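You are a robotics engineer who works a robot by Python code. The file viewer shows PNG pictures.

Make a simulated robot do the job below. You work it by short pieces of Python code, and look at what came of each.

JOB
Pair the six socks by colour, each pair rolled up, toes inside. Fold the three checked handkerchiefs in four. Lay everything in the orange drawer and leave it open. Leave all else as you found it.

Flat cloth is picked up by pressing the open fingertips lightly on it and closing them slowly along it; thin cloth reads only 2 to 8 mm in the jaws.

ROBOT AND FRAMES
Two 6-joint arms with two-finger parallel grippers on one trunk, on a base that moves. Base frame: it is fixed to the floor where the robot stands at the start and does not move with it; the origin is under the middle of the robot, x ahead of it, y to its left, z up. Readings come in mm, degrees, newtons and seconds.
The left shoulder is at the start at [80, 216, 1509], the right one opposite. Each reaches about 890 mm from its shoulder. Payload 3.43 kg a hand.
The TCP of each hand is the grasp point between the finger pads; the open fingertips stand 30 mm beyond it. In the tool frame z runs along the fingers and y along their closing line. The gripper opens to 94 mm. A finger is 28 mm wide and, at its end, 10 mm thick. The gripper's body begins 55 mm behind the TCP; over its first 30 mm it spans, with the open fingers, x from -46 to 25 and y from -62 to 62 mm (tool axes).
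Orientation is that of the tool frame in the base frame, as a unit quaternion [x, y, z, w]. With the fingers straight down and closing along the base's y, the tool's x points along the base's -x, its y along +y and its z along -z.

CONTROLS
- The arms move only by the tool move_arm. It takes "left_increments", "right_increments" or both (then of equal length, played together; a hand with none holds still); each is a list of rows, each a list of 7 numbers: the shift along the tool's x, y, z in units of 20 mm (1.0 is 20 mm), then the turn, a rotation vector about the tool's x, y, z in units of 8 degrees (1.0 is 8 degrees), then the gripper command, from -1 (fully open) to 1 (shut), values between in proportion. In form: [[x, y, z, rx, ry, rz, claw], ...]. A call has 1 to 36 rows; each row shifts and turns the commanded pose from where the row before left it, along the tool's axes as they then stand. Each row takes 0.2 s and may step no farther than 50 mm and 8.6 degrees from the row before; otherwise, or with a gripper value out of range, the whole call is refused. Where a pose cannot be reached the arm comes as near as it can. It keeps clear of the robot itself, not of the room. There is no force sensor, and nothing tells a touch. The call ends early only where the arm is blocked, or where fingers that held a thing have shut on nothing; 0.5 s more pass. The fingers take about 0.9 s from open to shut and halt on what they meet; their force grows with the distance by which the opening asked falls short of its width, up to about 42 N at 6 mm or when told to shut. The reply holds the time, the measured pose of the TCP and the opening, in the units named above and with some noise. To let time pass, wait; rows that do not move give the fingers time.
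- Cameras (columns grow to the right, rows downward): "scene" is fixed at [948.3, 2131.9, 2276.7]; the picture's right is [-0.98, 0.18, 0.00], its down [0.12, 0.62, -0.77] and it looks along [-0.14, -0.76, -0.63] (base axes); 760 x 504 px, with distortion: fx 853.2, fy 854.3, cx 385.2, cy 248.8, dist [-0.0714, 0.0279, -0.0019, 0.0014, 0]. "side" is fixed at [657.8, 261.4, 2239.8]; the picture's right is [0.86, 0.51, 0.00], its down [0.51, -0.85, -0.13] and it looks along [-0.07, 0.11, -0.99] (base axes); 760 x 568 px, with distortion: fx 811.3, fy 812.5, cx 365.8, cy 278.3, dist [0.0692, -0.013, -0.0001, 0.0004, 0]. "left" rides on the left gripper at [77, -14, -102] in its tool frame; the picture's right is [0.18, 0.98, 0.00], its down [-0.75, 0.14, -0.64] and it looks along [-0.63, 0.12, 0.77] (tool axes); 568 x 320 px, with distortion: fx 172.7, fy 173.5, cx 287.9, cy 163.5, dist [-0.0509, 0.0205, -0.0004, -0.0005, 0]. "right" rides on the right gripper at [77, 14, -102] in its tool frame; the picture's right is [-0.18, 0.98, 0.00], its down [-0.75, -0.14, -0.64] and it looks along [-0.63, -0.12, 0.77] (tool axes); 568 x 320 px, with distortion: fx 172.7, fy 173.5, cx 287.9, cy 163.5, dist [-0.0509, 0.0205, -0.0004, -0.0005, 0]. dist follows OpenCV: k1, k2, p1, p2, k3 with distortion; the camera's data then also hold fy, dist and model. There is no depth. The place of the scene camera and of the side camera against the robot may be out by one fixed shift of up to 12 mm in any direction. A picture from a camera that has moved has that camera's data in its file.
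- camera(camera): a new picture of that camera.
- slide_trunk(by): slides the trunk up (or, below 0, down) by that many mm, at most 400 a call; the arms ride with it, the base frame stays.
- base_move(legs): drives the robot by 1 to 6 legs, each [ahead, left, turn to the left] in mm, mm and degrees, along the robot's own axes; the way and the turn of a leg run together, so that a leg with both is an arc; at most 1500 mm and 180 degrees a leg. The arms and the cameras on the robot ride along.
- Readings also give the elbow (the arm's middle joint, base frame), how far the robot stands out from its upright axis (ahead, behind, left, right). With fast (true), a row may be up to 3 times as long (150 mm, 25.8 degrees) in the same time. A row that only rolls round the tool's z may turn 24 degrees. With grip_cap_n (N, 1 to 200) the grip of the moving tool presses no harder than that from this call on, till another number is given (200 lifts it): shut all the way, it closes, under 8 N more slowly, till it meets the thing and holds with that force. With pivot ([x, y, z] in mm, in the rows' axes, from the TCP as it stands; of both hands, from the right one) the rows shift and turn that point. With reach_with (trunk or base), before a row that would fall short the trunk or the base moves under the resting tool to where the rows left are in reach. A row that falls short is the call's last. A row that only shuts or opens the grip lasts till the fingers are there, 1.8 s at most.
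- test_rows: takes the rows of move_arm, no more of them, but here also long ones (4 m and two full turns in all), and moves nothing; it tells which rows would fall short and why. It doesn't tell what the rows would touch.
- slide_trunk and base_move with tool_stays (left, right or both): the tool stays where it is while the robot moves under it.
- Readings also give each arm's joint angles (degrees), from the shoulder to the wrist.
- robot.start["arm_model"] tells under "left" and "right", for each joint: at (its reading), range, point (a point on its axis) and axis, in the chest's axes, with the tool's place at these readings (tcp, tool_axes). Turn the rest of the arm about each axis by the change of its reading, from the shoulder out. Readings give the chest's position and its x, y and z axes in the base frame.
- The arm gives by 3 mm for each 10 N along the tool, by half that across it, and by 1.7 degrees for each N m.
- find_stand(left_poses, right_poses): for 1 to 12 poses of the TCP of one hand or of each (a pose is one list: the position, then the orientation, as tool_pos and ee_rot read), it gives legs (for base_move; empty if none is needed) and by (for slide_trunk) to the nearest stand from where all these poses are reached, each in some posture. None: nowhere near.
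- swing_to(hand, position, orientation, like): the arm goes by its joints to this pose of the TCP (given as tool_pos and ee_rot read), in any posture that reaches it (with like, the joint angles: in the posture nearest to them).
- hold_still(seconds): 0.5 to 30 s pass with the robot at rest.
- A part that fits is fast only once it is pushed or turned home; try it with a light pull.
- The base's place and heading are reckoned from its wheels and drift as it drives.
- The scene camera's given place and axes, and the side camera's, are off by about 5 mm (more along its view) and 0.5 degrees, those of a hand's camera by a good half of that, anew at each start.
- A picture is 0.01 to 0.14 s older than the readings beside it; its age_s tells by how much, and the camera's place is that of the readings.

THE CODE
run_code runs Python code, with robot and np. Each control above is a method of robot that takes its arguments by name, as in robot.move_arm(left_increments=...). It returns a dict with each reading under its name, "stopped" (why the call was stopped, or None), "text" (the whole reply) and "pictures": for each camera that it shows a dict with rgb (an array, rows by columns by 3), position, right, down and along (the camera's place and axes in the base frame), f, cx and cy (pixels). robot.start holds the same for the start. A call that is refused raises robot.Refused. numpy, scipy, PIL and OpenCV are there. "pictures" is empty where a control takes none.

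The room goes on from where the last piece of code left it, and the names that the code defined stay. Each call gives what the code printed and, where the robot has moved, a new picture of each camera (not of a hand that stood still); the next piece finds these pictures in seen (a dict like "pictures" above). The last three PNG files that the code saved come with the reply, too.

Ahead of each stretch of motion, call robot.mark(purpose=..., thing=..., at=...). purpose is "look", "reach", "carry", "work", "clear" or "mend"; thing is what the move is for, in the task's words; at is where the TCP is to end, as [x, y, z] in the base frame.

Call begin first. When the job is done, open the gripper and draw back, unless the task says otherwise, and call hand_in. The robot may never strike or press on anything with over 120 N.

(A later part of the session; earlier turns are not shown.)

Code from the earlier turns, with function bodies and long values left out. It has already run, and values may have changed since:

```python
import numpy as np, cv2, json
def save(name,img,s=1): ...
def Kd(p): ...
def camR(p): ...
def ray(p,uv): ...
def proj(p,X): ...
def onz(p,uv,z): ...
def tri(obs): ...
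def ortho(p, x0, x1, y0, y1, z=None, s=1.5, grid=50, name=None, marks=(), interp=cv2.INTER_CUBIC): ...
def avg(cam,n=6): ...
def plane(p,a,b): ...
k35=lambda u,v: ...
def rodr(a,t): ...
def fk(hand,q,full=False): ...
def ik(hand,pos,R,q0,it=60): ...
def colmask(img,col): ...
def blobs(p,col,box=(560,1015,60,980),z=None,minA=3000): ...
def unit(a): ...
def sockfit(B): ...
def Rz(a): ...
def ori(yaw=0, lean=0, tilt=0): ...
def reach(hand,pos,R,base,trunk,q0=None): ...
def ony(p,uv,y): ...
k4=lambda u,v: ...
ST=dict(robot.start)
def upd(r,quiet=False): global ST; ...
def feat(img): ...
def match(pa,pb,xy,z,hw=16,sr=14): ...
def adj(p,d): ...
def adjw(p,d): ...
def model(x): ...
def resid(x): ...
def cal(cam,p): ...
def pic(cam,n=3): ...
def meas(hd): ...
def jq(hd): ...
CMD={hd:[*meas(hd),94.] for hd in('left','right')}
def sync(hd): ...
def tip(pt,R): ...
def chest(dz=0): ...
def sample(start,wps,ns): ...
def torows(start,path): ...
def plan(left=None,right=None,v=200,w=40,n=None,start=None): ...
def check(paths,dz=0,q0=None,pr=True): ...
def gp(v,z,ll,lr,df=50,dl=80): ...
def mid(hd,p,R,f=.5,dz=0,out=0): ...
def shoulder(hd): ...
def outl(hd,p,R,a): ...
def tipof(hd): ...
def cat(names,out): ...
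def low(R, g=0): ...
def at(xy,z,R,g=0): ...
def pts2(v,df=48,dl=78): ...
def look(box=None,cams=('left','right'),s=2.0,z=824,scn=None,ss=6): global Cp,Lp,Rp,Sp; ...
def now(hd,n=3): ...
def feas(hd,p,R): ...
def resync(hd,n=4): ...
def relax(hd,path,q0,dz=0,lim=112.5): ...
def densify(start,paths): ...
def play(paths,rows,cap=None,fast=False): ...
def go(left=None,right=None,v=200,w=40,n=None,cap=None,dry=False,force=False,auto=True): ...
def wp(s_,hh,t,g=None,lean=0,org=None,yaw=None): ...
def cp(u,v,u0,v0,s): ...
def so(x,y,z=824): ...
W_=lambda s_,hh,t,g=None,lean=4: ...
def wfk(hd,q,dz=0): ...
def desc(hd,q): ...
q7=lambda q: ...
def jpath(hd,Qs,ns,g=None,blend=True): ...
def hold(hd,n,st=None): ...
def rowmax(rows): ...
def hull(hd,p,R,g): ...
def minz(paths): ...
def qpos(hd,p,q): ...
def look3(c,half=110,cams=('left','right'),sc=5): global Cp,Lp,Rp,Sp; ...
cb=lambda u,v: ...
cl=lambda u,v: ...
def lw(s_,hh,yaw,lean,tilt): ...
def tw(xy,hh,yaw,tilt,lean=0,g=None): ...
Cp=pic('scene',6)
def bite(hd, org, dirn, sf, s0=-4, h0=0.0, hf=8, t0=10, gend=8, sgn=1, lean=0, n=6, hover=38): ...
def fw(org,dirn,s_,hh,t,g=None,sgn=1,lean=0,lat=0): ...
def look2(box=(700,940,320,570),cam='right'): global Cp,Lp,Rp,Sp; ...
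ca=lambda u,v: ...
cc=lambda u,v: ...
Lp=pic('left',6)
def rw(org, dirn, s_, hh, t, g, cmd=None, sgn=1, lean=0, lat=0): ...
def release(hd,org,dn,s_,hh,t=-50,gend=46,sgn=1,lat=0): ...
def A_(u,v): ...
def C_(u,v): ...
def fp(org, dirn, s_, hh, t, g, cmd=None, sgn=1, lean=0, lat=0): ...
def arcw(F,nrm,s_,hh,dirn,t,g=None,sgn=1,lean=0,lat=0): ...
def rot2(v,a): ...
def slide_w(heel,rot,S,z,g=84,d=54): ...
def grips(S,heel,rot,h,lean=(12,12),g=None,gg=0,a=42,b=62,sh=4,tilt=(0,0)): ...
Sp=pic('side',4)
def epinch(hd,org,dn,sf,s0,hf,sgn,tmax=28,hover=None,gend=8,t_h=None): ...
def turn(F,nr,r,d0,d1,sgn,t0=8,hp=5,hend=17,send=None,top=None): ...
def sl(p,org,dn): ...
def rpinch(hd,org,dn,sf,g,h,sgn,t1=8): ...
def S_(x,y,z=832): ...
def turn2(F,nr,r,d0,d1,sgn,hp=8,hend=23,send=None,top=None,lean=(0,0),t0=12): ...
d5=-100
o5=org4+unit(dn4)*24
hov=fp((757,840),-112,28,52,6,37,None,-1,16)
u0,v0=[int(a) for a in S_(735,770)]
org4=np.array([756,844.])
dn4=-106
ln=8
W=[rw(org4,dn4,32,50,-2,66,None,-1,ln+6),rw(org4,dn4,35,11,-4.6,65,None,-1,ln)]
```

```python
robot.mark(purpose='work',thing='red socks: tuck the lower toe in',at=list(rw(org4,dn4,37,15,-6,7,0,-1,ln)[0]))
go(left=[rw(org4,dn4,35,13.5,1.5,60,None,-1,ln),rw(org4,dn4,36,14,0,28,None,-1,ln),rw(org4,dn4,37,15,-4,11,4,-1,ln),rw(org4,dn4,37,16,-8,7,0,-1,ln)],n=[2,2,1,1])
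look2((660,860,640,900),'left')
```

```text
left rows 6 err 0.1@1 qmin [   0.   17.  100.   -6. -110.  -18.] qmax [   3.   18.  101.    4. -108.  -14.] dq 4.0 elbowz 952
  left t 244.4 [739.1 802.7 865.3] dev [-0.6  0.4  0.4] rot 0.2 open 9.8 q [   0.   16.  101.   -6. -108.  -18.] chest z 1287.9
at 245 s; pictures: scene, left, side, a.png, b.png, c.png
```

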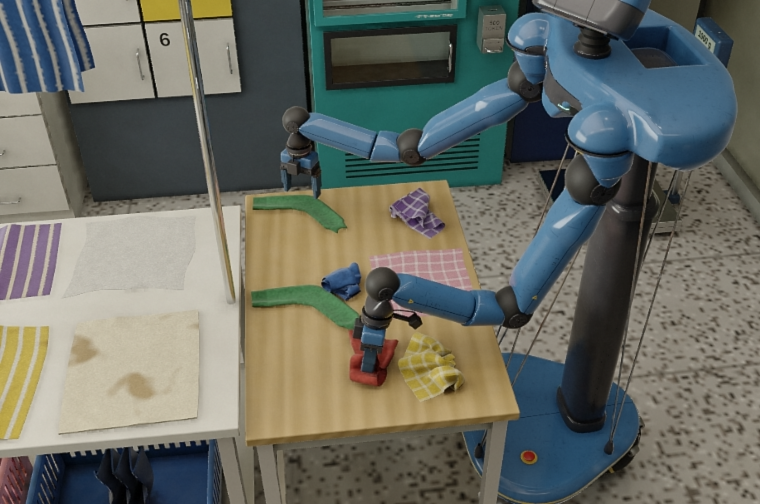

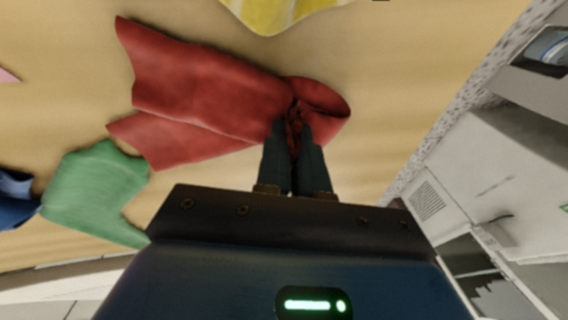

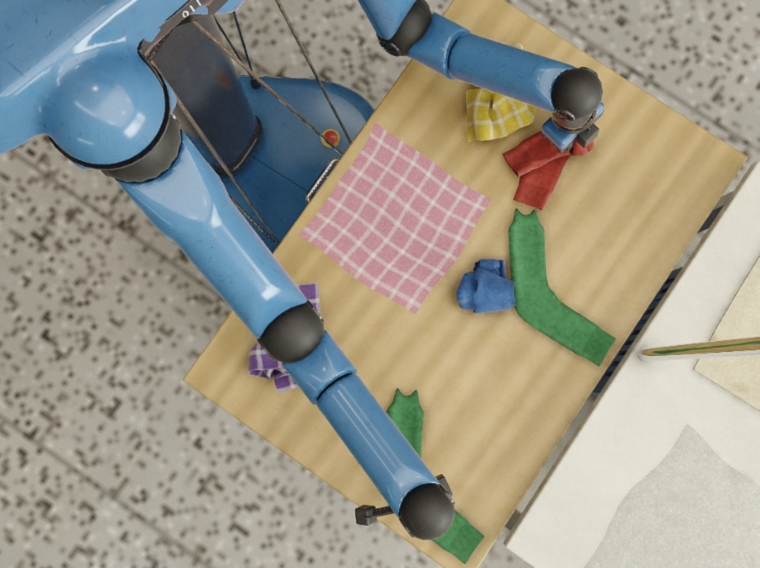

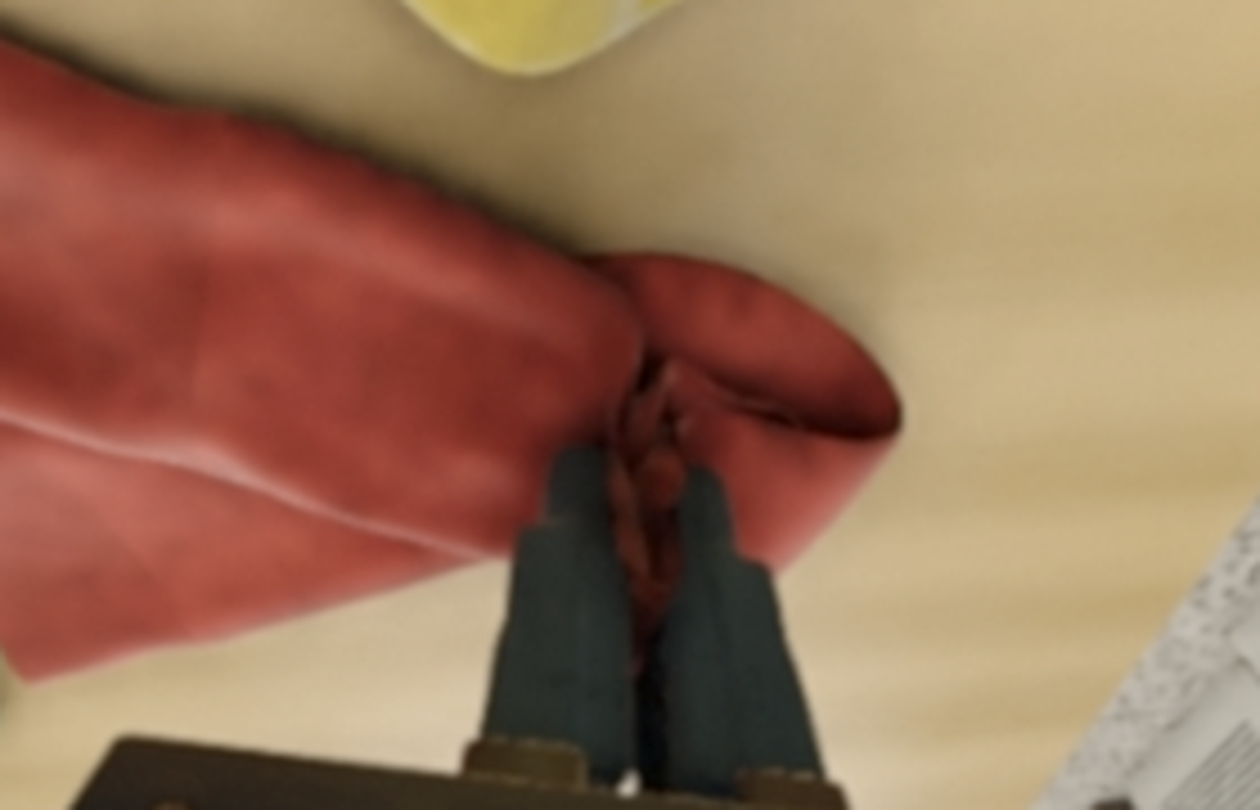

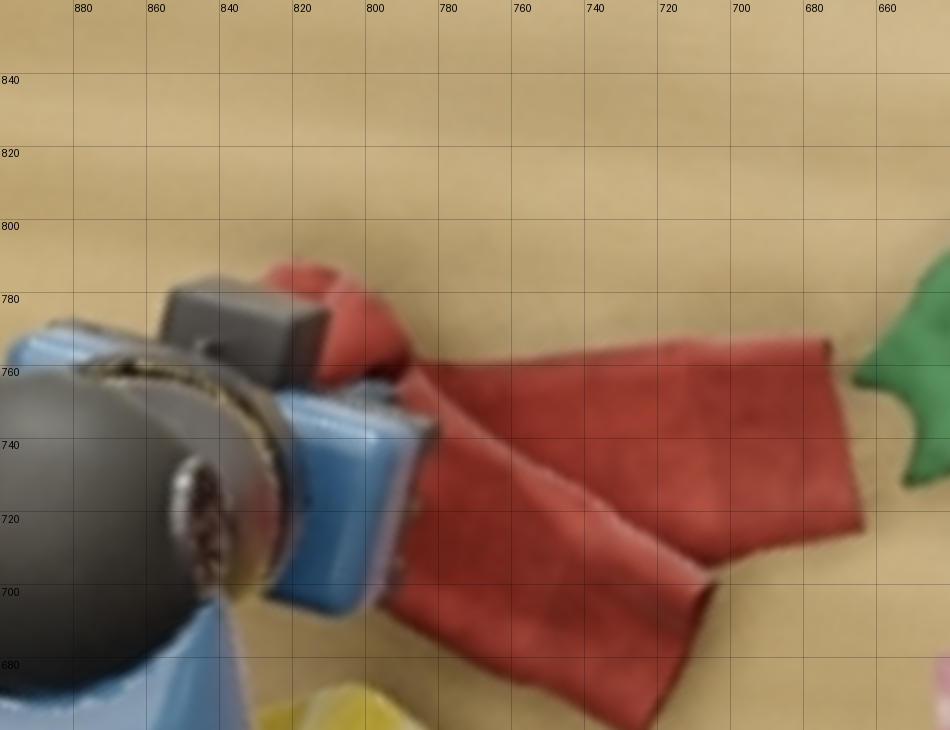

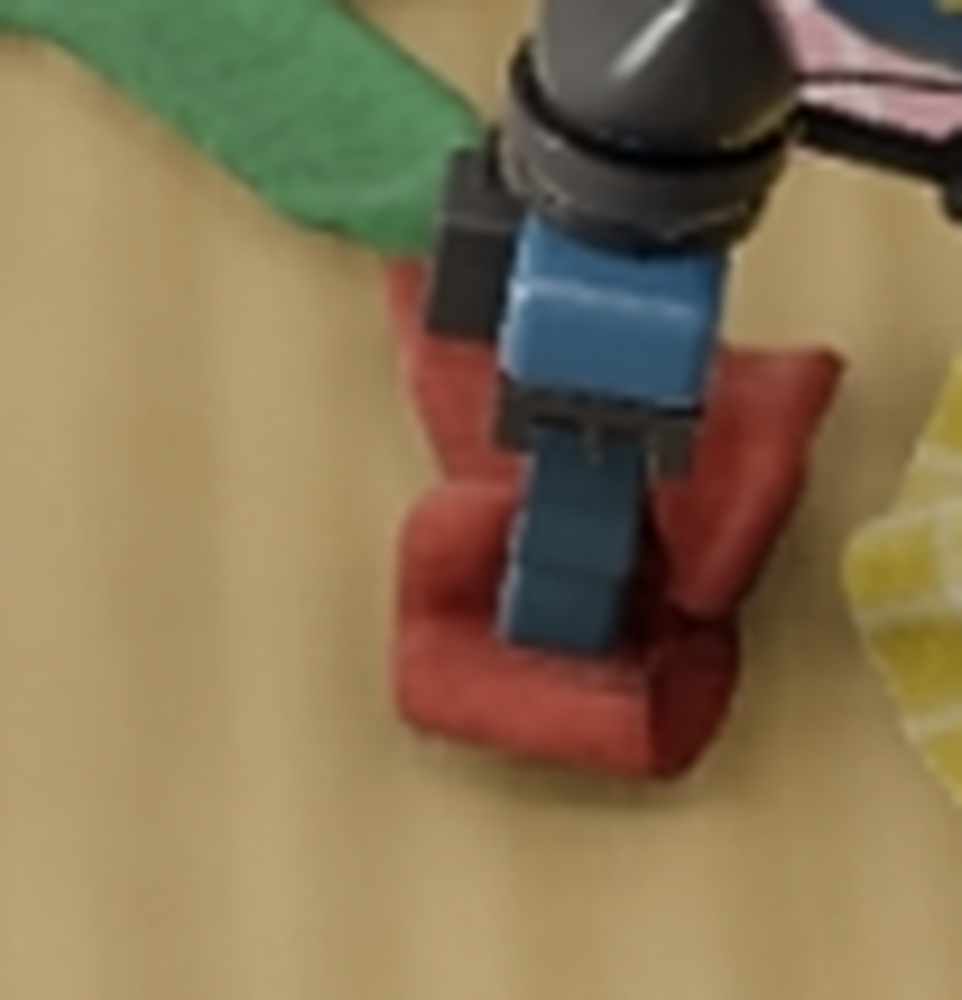

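```python
Sp=pic('side',4);img=ortho(Sp,620,800,640,820,z=826,s=5,grid=20,name='b.png')
resync('right');o,Rb=chest()
Rr=ori(58,28);pc=np.array([688.,729.])
WR=[(np.array([775,400,935.]),ori(56,16),50),(at(pc-unit(58)*60,885,Rr),Rr,26),(at(pc-unit(58)*12,846,Rr),Rr,26),(at(pc,820.3,Rr),Rr,26)]
print(go(right=WR,v=[260,260,180,80],dry=True))
```

```text
right extra lean max 4.5 end 0.0
right rows 18 err 0.2@17 qmin [ -38.   14.   63.    2. -112.  -76.] qmax [ 20.  44. 112.  16. -84. -19.] dq 10.0 elbowz 946
True
at 245 s; pictures: b.png
```

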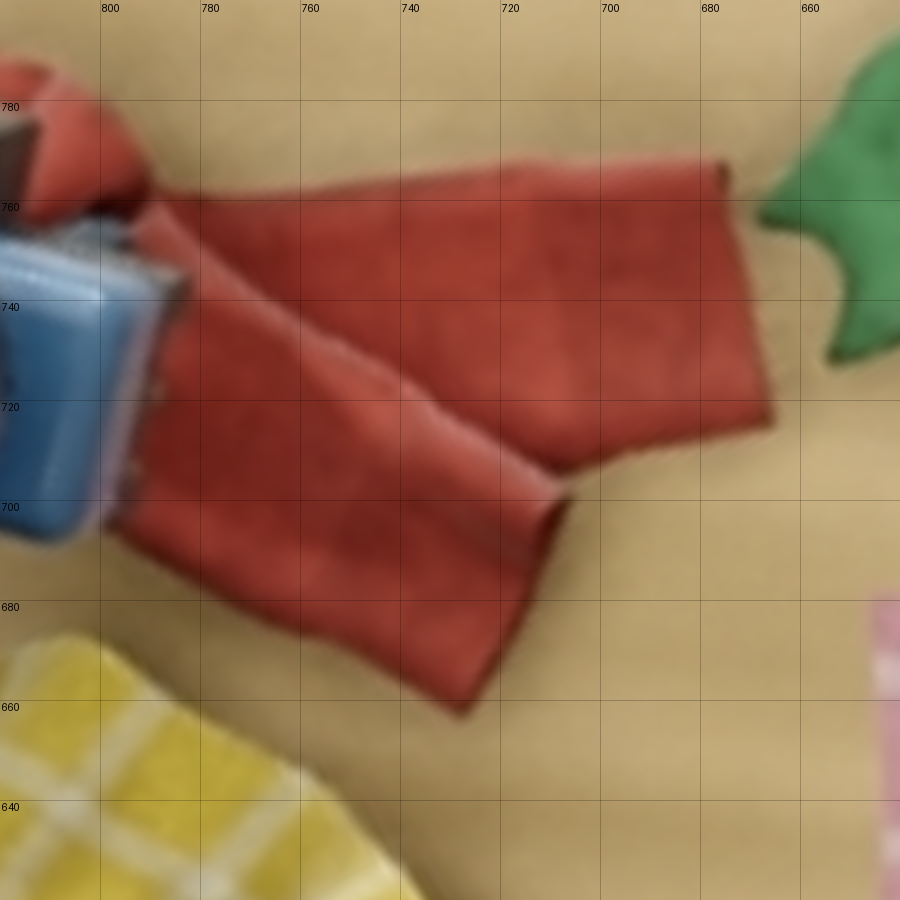

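```python
from scipy.spatial import cKDTree
def boxpts(x,y,z,st=12):
    X,Y,Z=[np.linspace(a,b,max(2,int(np.ceil((b-a)/st))+1)) for a,b in(x,y,z)]
    G=np.stack(np.meshgrid(X,Y,Z,indexing='ij'),-1).reshape(-1,3);return G
def hpts(hd,p,R,g=10):
    sy=-14 if hd=='left' else 14;g=g or 0
    cyl=np.array([[46*np.cos(a),46*np.sin(a),z] for a in np.arange(0,6.28,.26) for z in np.arange(-250,-125,12)])
    P=np.vstack([boxpts((-46,25),(-62,62),(-130,-55)),boxpts((-14,14),(g/2,g/2+12),(-55,30)),boxpts((-14,14),(-g/2-12,-g/2),(-55,30)),boxpts((62,100),(sy-20,sy+20),(-128,-88)),cyl])
    return P@R.T+p
def gap(L,R_): return cKDTree(hpts('left',*L)).query(hpts('right',*R_))[0].min()
pc=np.array([679.5,716.5])+27*unit(58)+4*unit(148);Rr=ori(58,30)
tipL=CMD['left'][0]+30*CMD['left'][1][:,2];print(tipL)
L1=fw(tipL[:2],-106,0,18,14,0,-1,16);R1=(at(pc,820.3,Rr),Rr,26)
print(gap(tuple(CMD['left']),R1),gap(L1,R1),feas('left',*L1[:2]),feas('right',*R1[:2]))
Rr2=ori(96,28);pc2=np.array([741,670.])+27*unit(96);R2=(at(pc2,822.5,Rr2),Rr2,4)
print(gap(L1,R2),feas('right',*R2[:2]),hpts('right',*R2)[:,2].min(),R2[0]+Rr2@[77,14,-102])
```

```text
[744.8 805.1 835.5]
4.412013673391443 32.29959982584254 ([12, 16, 100, 20, -107, -18], np.float64(0.1), 951) ([-39, 19, 91, 10, -82, -20], np.float64(0.0), 958)
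66.76602446466737 ([-26, 32, 71, 26, -93, -67], np.float64(0.0), 1001) 822.5 [737.8 566.1 909.5]
at 245 s; pictures: none, as the robot has not moved
```

```python
WR=[(np.array([775,400,935.]),ori(56,16),50),(at(pc-unit(58)*70,880,Rr),Rr,26),(at(pc-unit(58)*14,844,Rr),Rr,26),(at(pc,820.0,Rr),Rr,26)]
WL=[(None,None,None),L1[:2]+(None,),L1[:2]+(None,),L1[:2]+(None,)]
robot.mark(purpose='mend',thing='red socks: take the upper cuff',at=list(WR[-1][0]))
go(left=WL,right=WR,v=[260,260,180,80])
p0=WR[-1][0]
go(right=[(p0,Rr,12),(p0+[0,0,.3],Rr,0)],n=[1,1])
look3((720,740,840),120)
```

```text
right extra lean max 4.5 end 0.0
left rows 18 err 0.0@0 qmin [   0.   16.  100.   -6. -108.  -18.] qmax [  12.   17.  101.   20. -107.  -18.] dq 4.0 elbowz 951
right rows 18 err 0.1@17 qmin [ -39.   13.   63.    2. -112.  -76.] qmax [ 20.  44. 113.  16. -81. -19.] dq 10.0 elbowz 943
  left t 249.4 [737.9 814.9 865.6] dev [-0.9  0.8 -0.4] rot 0.4 open 9.2 q [  12.   16.  100.   20. -106.  -18.] chest z 1287.9
  right t 249.4 [683.9 728.9 855.4] dev [1.4 0.1 2.4] rot 0.5 open 26.4 q [-38.  19.  91.  10. -81. -20.] chest z 1287.9
right rows 2 err 0.3@1 qmin [-39.  19.  90.  10. -81. -20.] qmax [-39.  19.  90.  10. -81. -20.] dq 0.0 elbowz 959
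  right t 255.5 [684.1 729.1 855.5] dev [1.6 0.3 2.2] rot 0.6 open 3.1 q [-38.  19.  91.  10. -81. -20.] chest z 1287.9
at 256 s; pictures: scene, right, left, side, a.png, b.png, c.png
```

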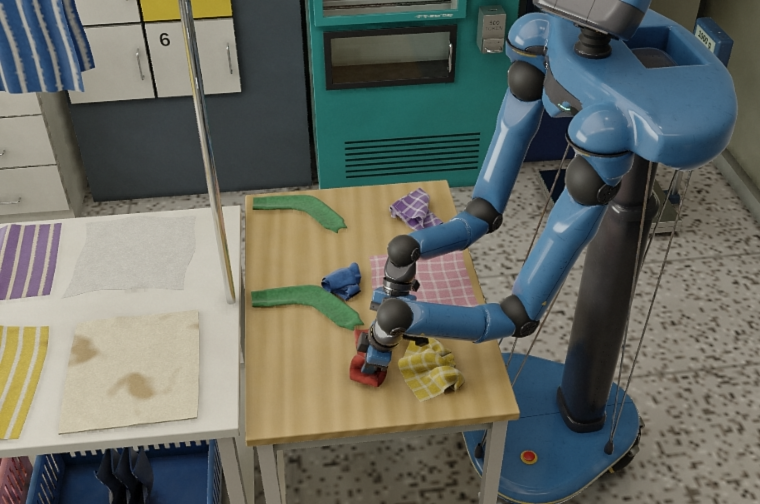

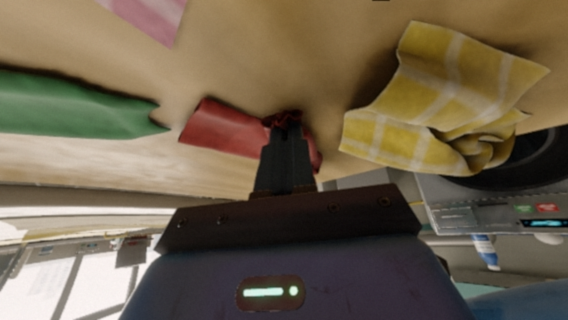

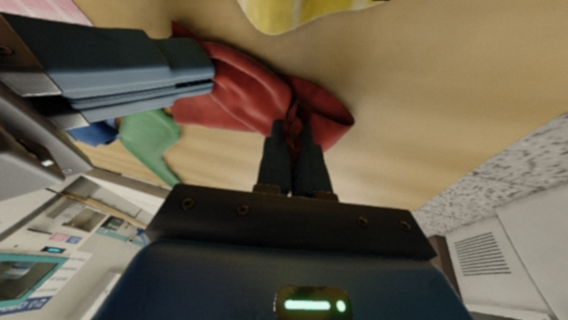

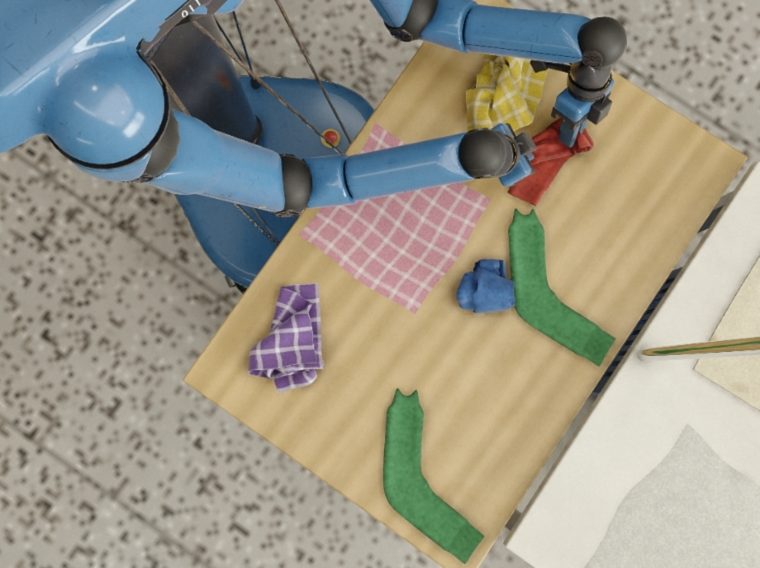

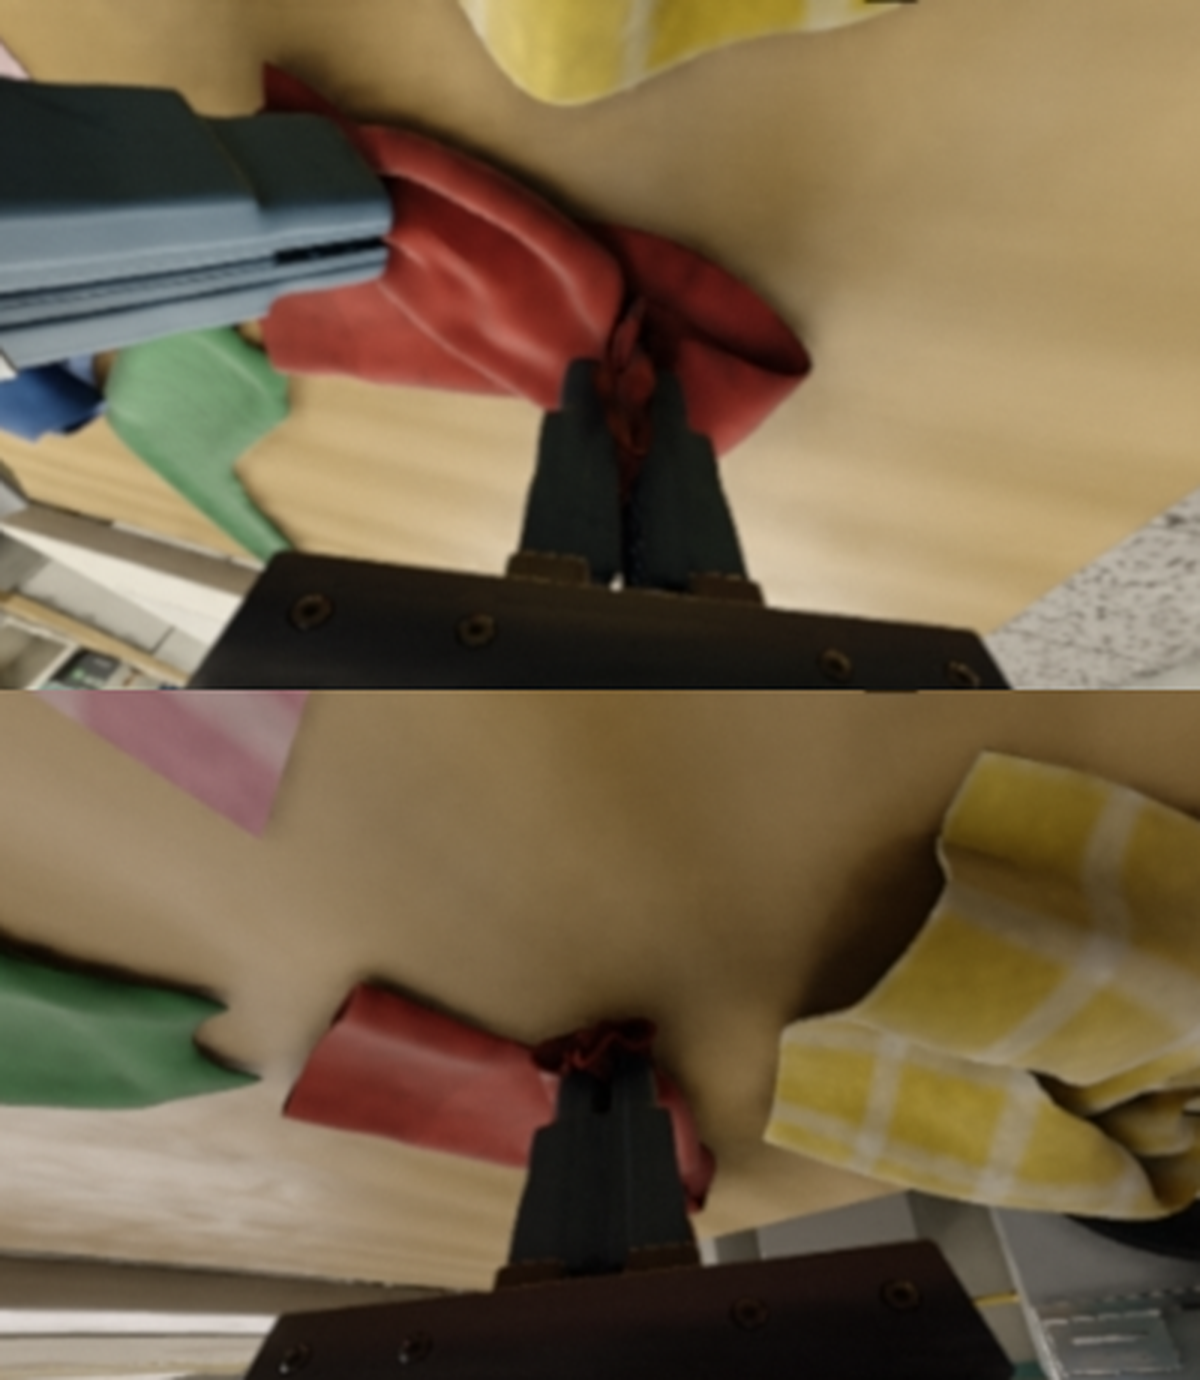

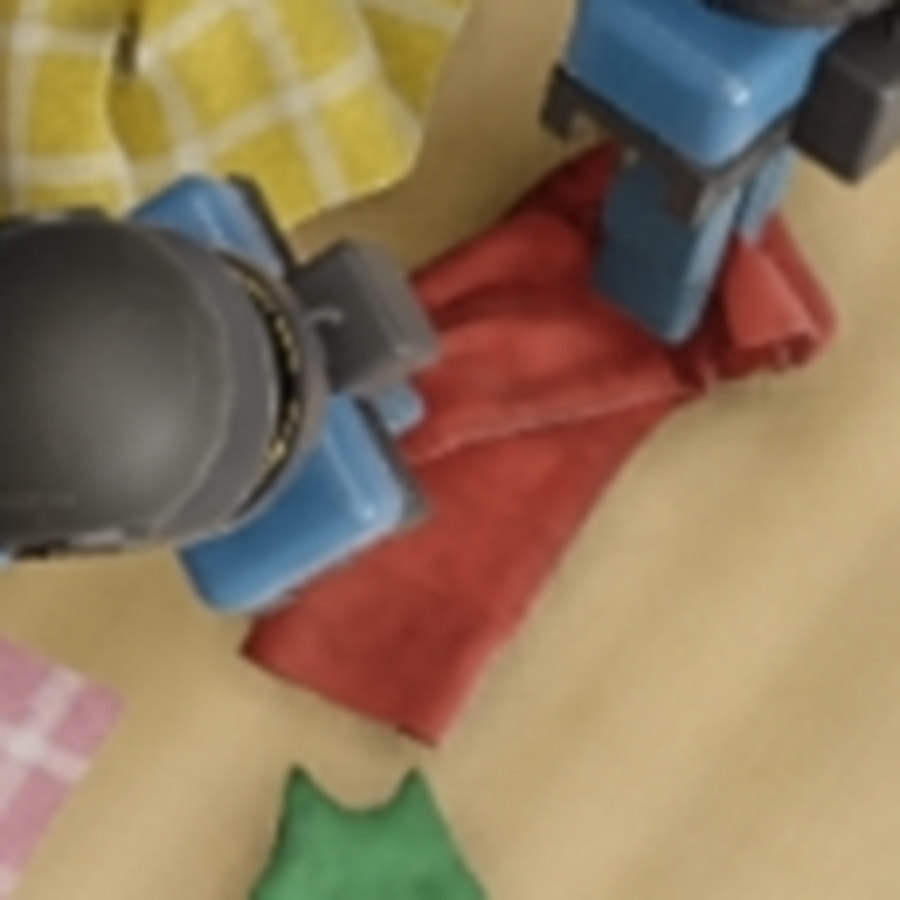

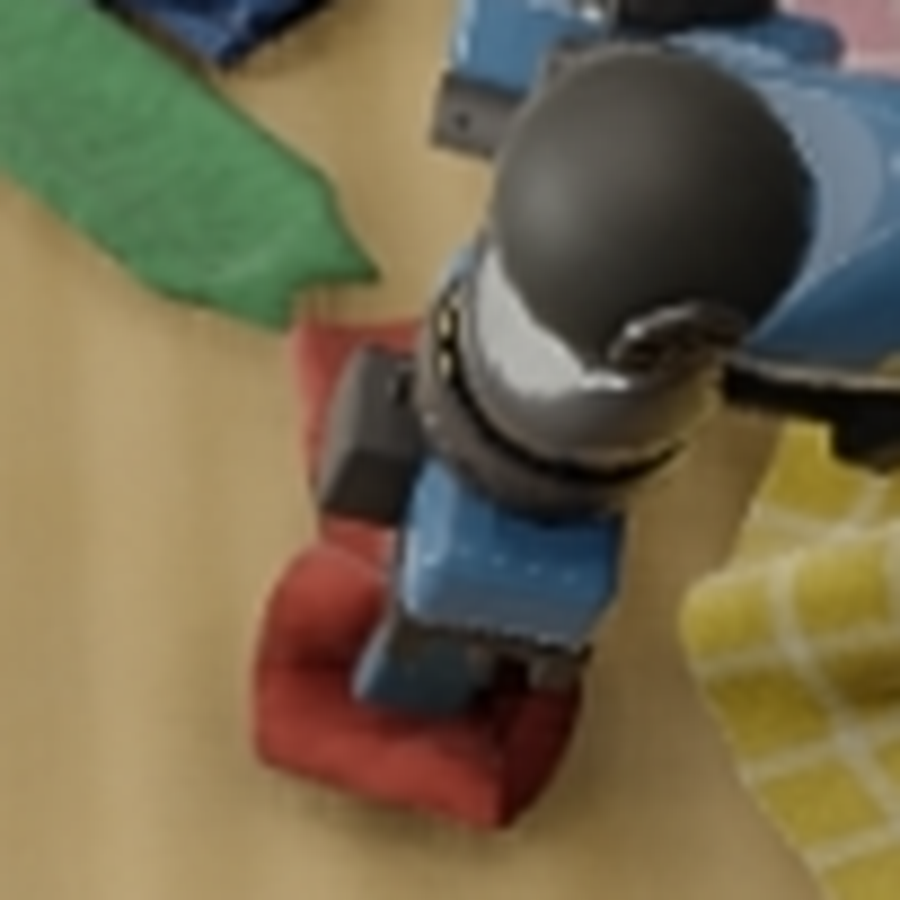

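```python
robot.mark(purpose='mend',thing='red socks: lay the upper leg back on the lower',at=[737,695,858])
L2=fw(tipL[:2],-102,0,22,12,0,-1,16)
go(left=[L2],n=2,cap=3)
Rm=ori(76,29);Rr2=ori(96,28);pc2=np.array([738,704.])
WR=[(at(pc+[3,-4],834,Rr),Rr,0),(at((714,714),838,Rm),Rm,0),(at(pc2,831,Rr2),Rr2,0),(at(pc2,822.0,Rr2),Rr2,0)]
go(right=WR,n=[2,3,3,2])
print(ST['left_opening'])
look3((735,750,840),120)
```

```text
left rows 2 err 0.2@1 qmin [  11.   16.  101.   17. -106.  -16.] qmax [  12.   16.  102.   19. -106.  -14.] dq 2.0 elbowz 949
  left t 256.5 [737.5 813.6 870.3] dev [-0.5  0.9  0.1] rot 0.3 open 11.8 q [  11.   15.  102.   18. -106.  -14.] chest z 1287.9
right rows 10 err 0.1@1 qmin [-38.  20.  70.  10. -93. -67.] qmax [-27.  33.  92.  26. -83. -20.] dq 8.0 elbowz 959
  right t 259.0 [741.5 689.9 858.4] dev [ 2.  -0.1  3.3] rot 0.5 open 3.1 q [-26.  33.  70.  27. -92. -67.] chest z 1288.1
12.6
at 259 s; pictures: scene, right, left, side, a.png, b.png, c.png
```

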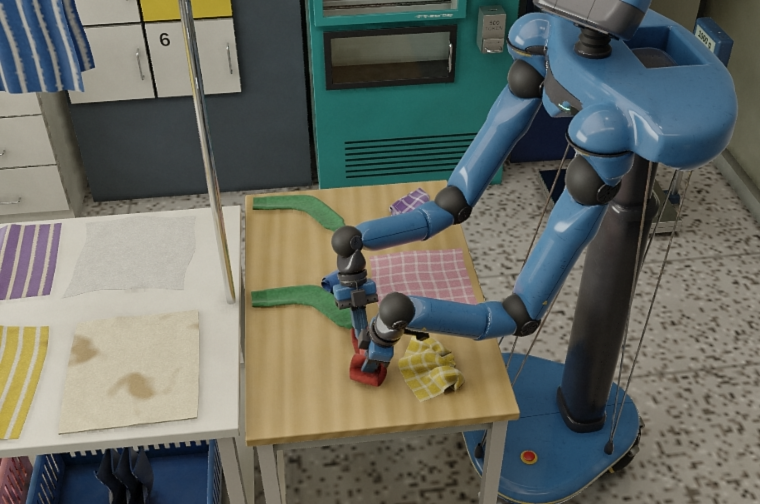

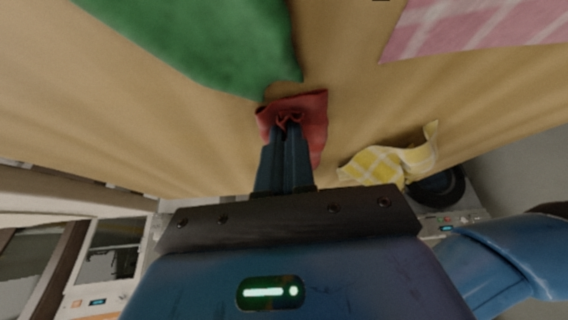

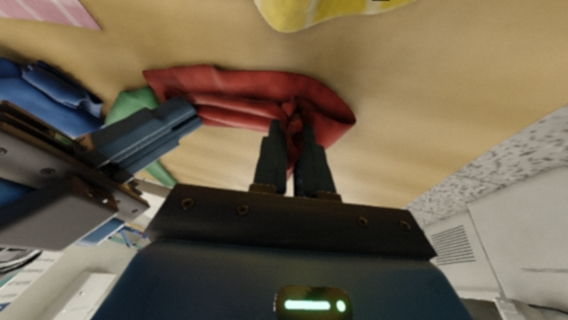

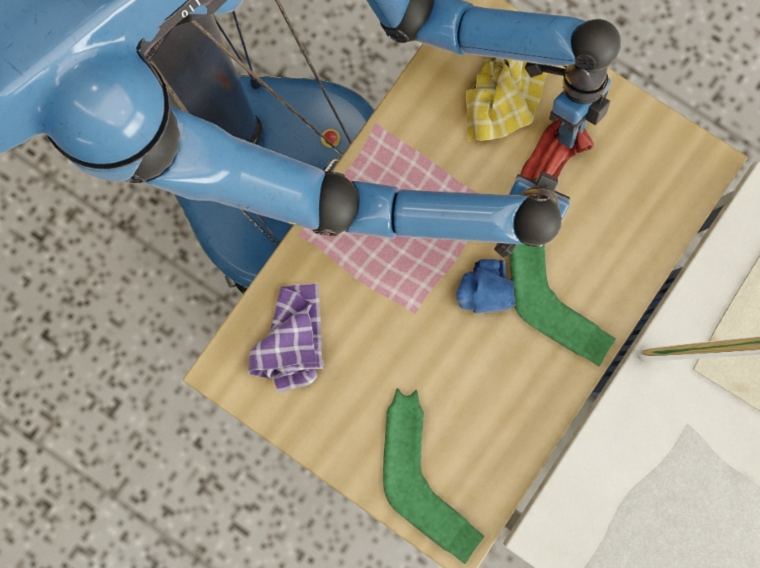

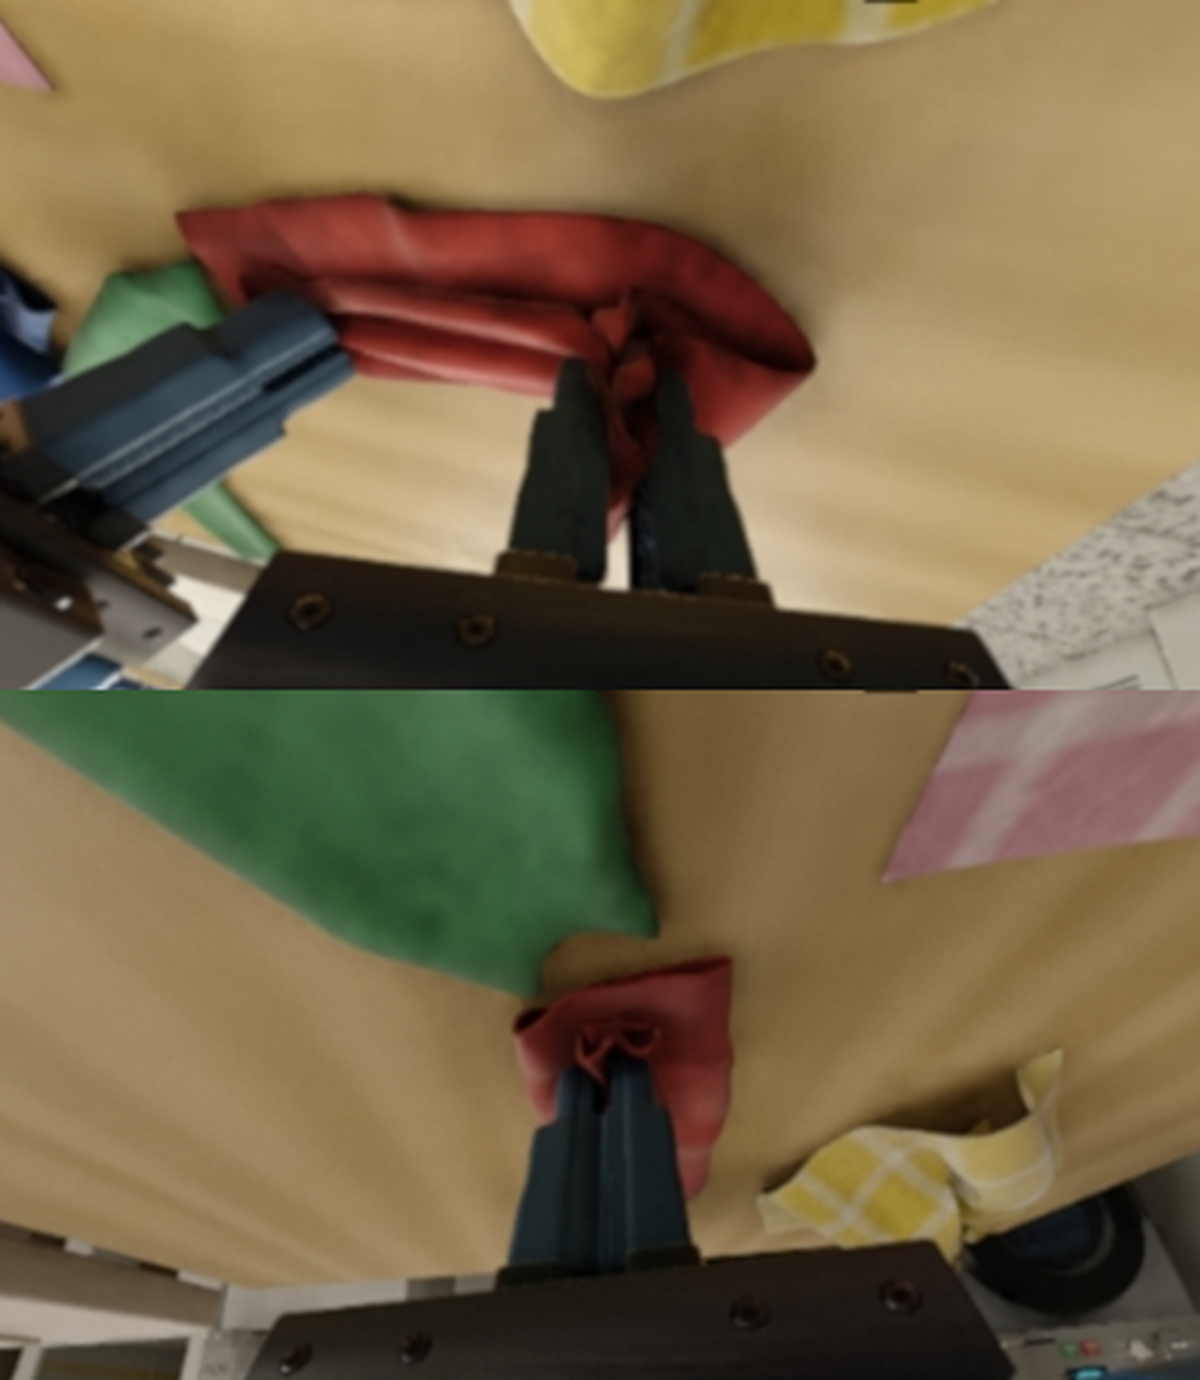

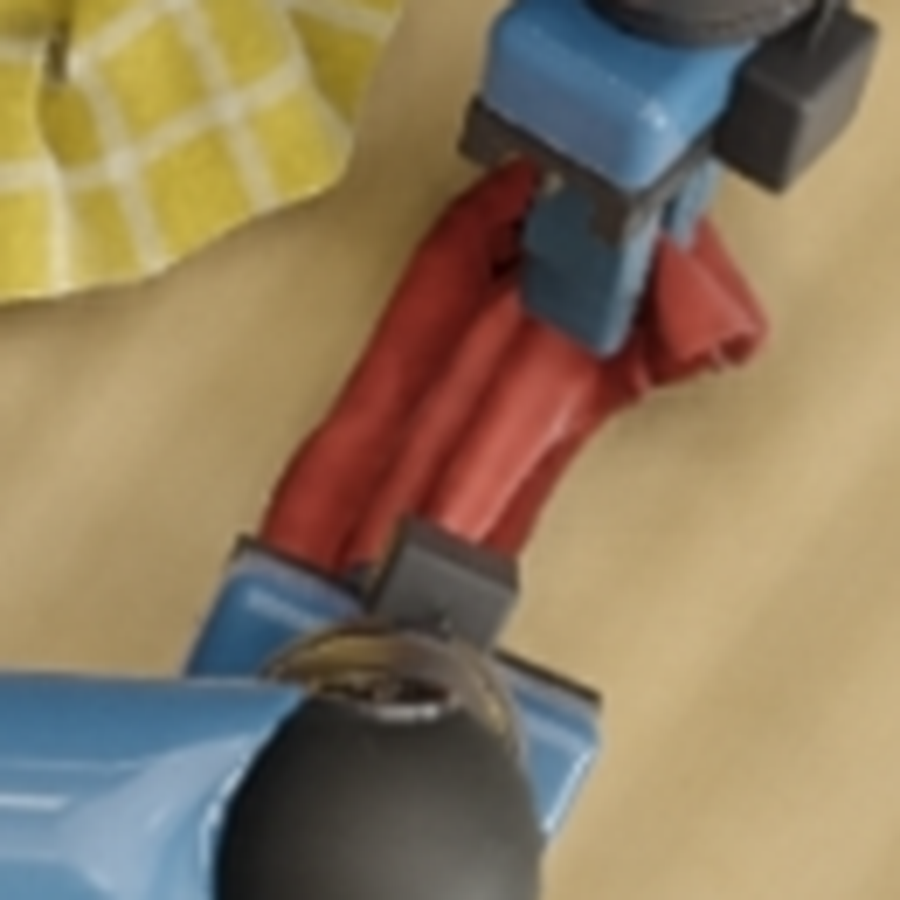

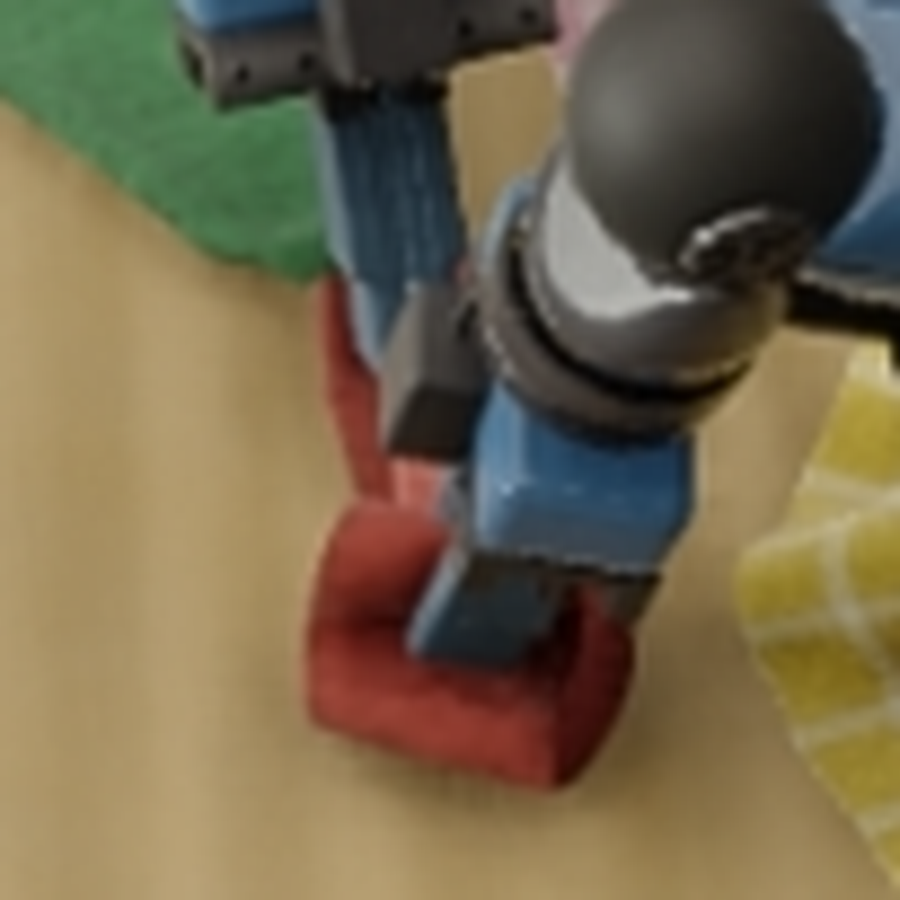

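```python
T3=tipL[:2]+unit(84)*30
L3=fw(T3,-102,0,25,12,0,-1,16)
robot.mark(purpose='work',thing='red socks: draw the core tight',at=list(L3[0]))
go(left=[L3],n=6)
look3((740,775,840),120,cams=('left',))
save('a.png',np.clip((Lp['rgb'][50:185,150:390].astype(float)-10)*1.6,0,255),5.5)
```

```text
left rows 6 err 0.1@3 qmin [  11.   16.  100.   18. -107.  -17.] qmax [  15.   17.  102.   18. -106.  -14.] dq 1.0 elbowz 949
  left t 262.1 [740.  842.8 873.8] dev [-1.1  0.3  0.6] rot 0.3 open 9.6 q [  15.   17.  101.   18. -107.  -17.] chest z 1287.9
at 263 s; pictures: scene, left, side, b.png, c.png, a.png
```

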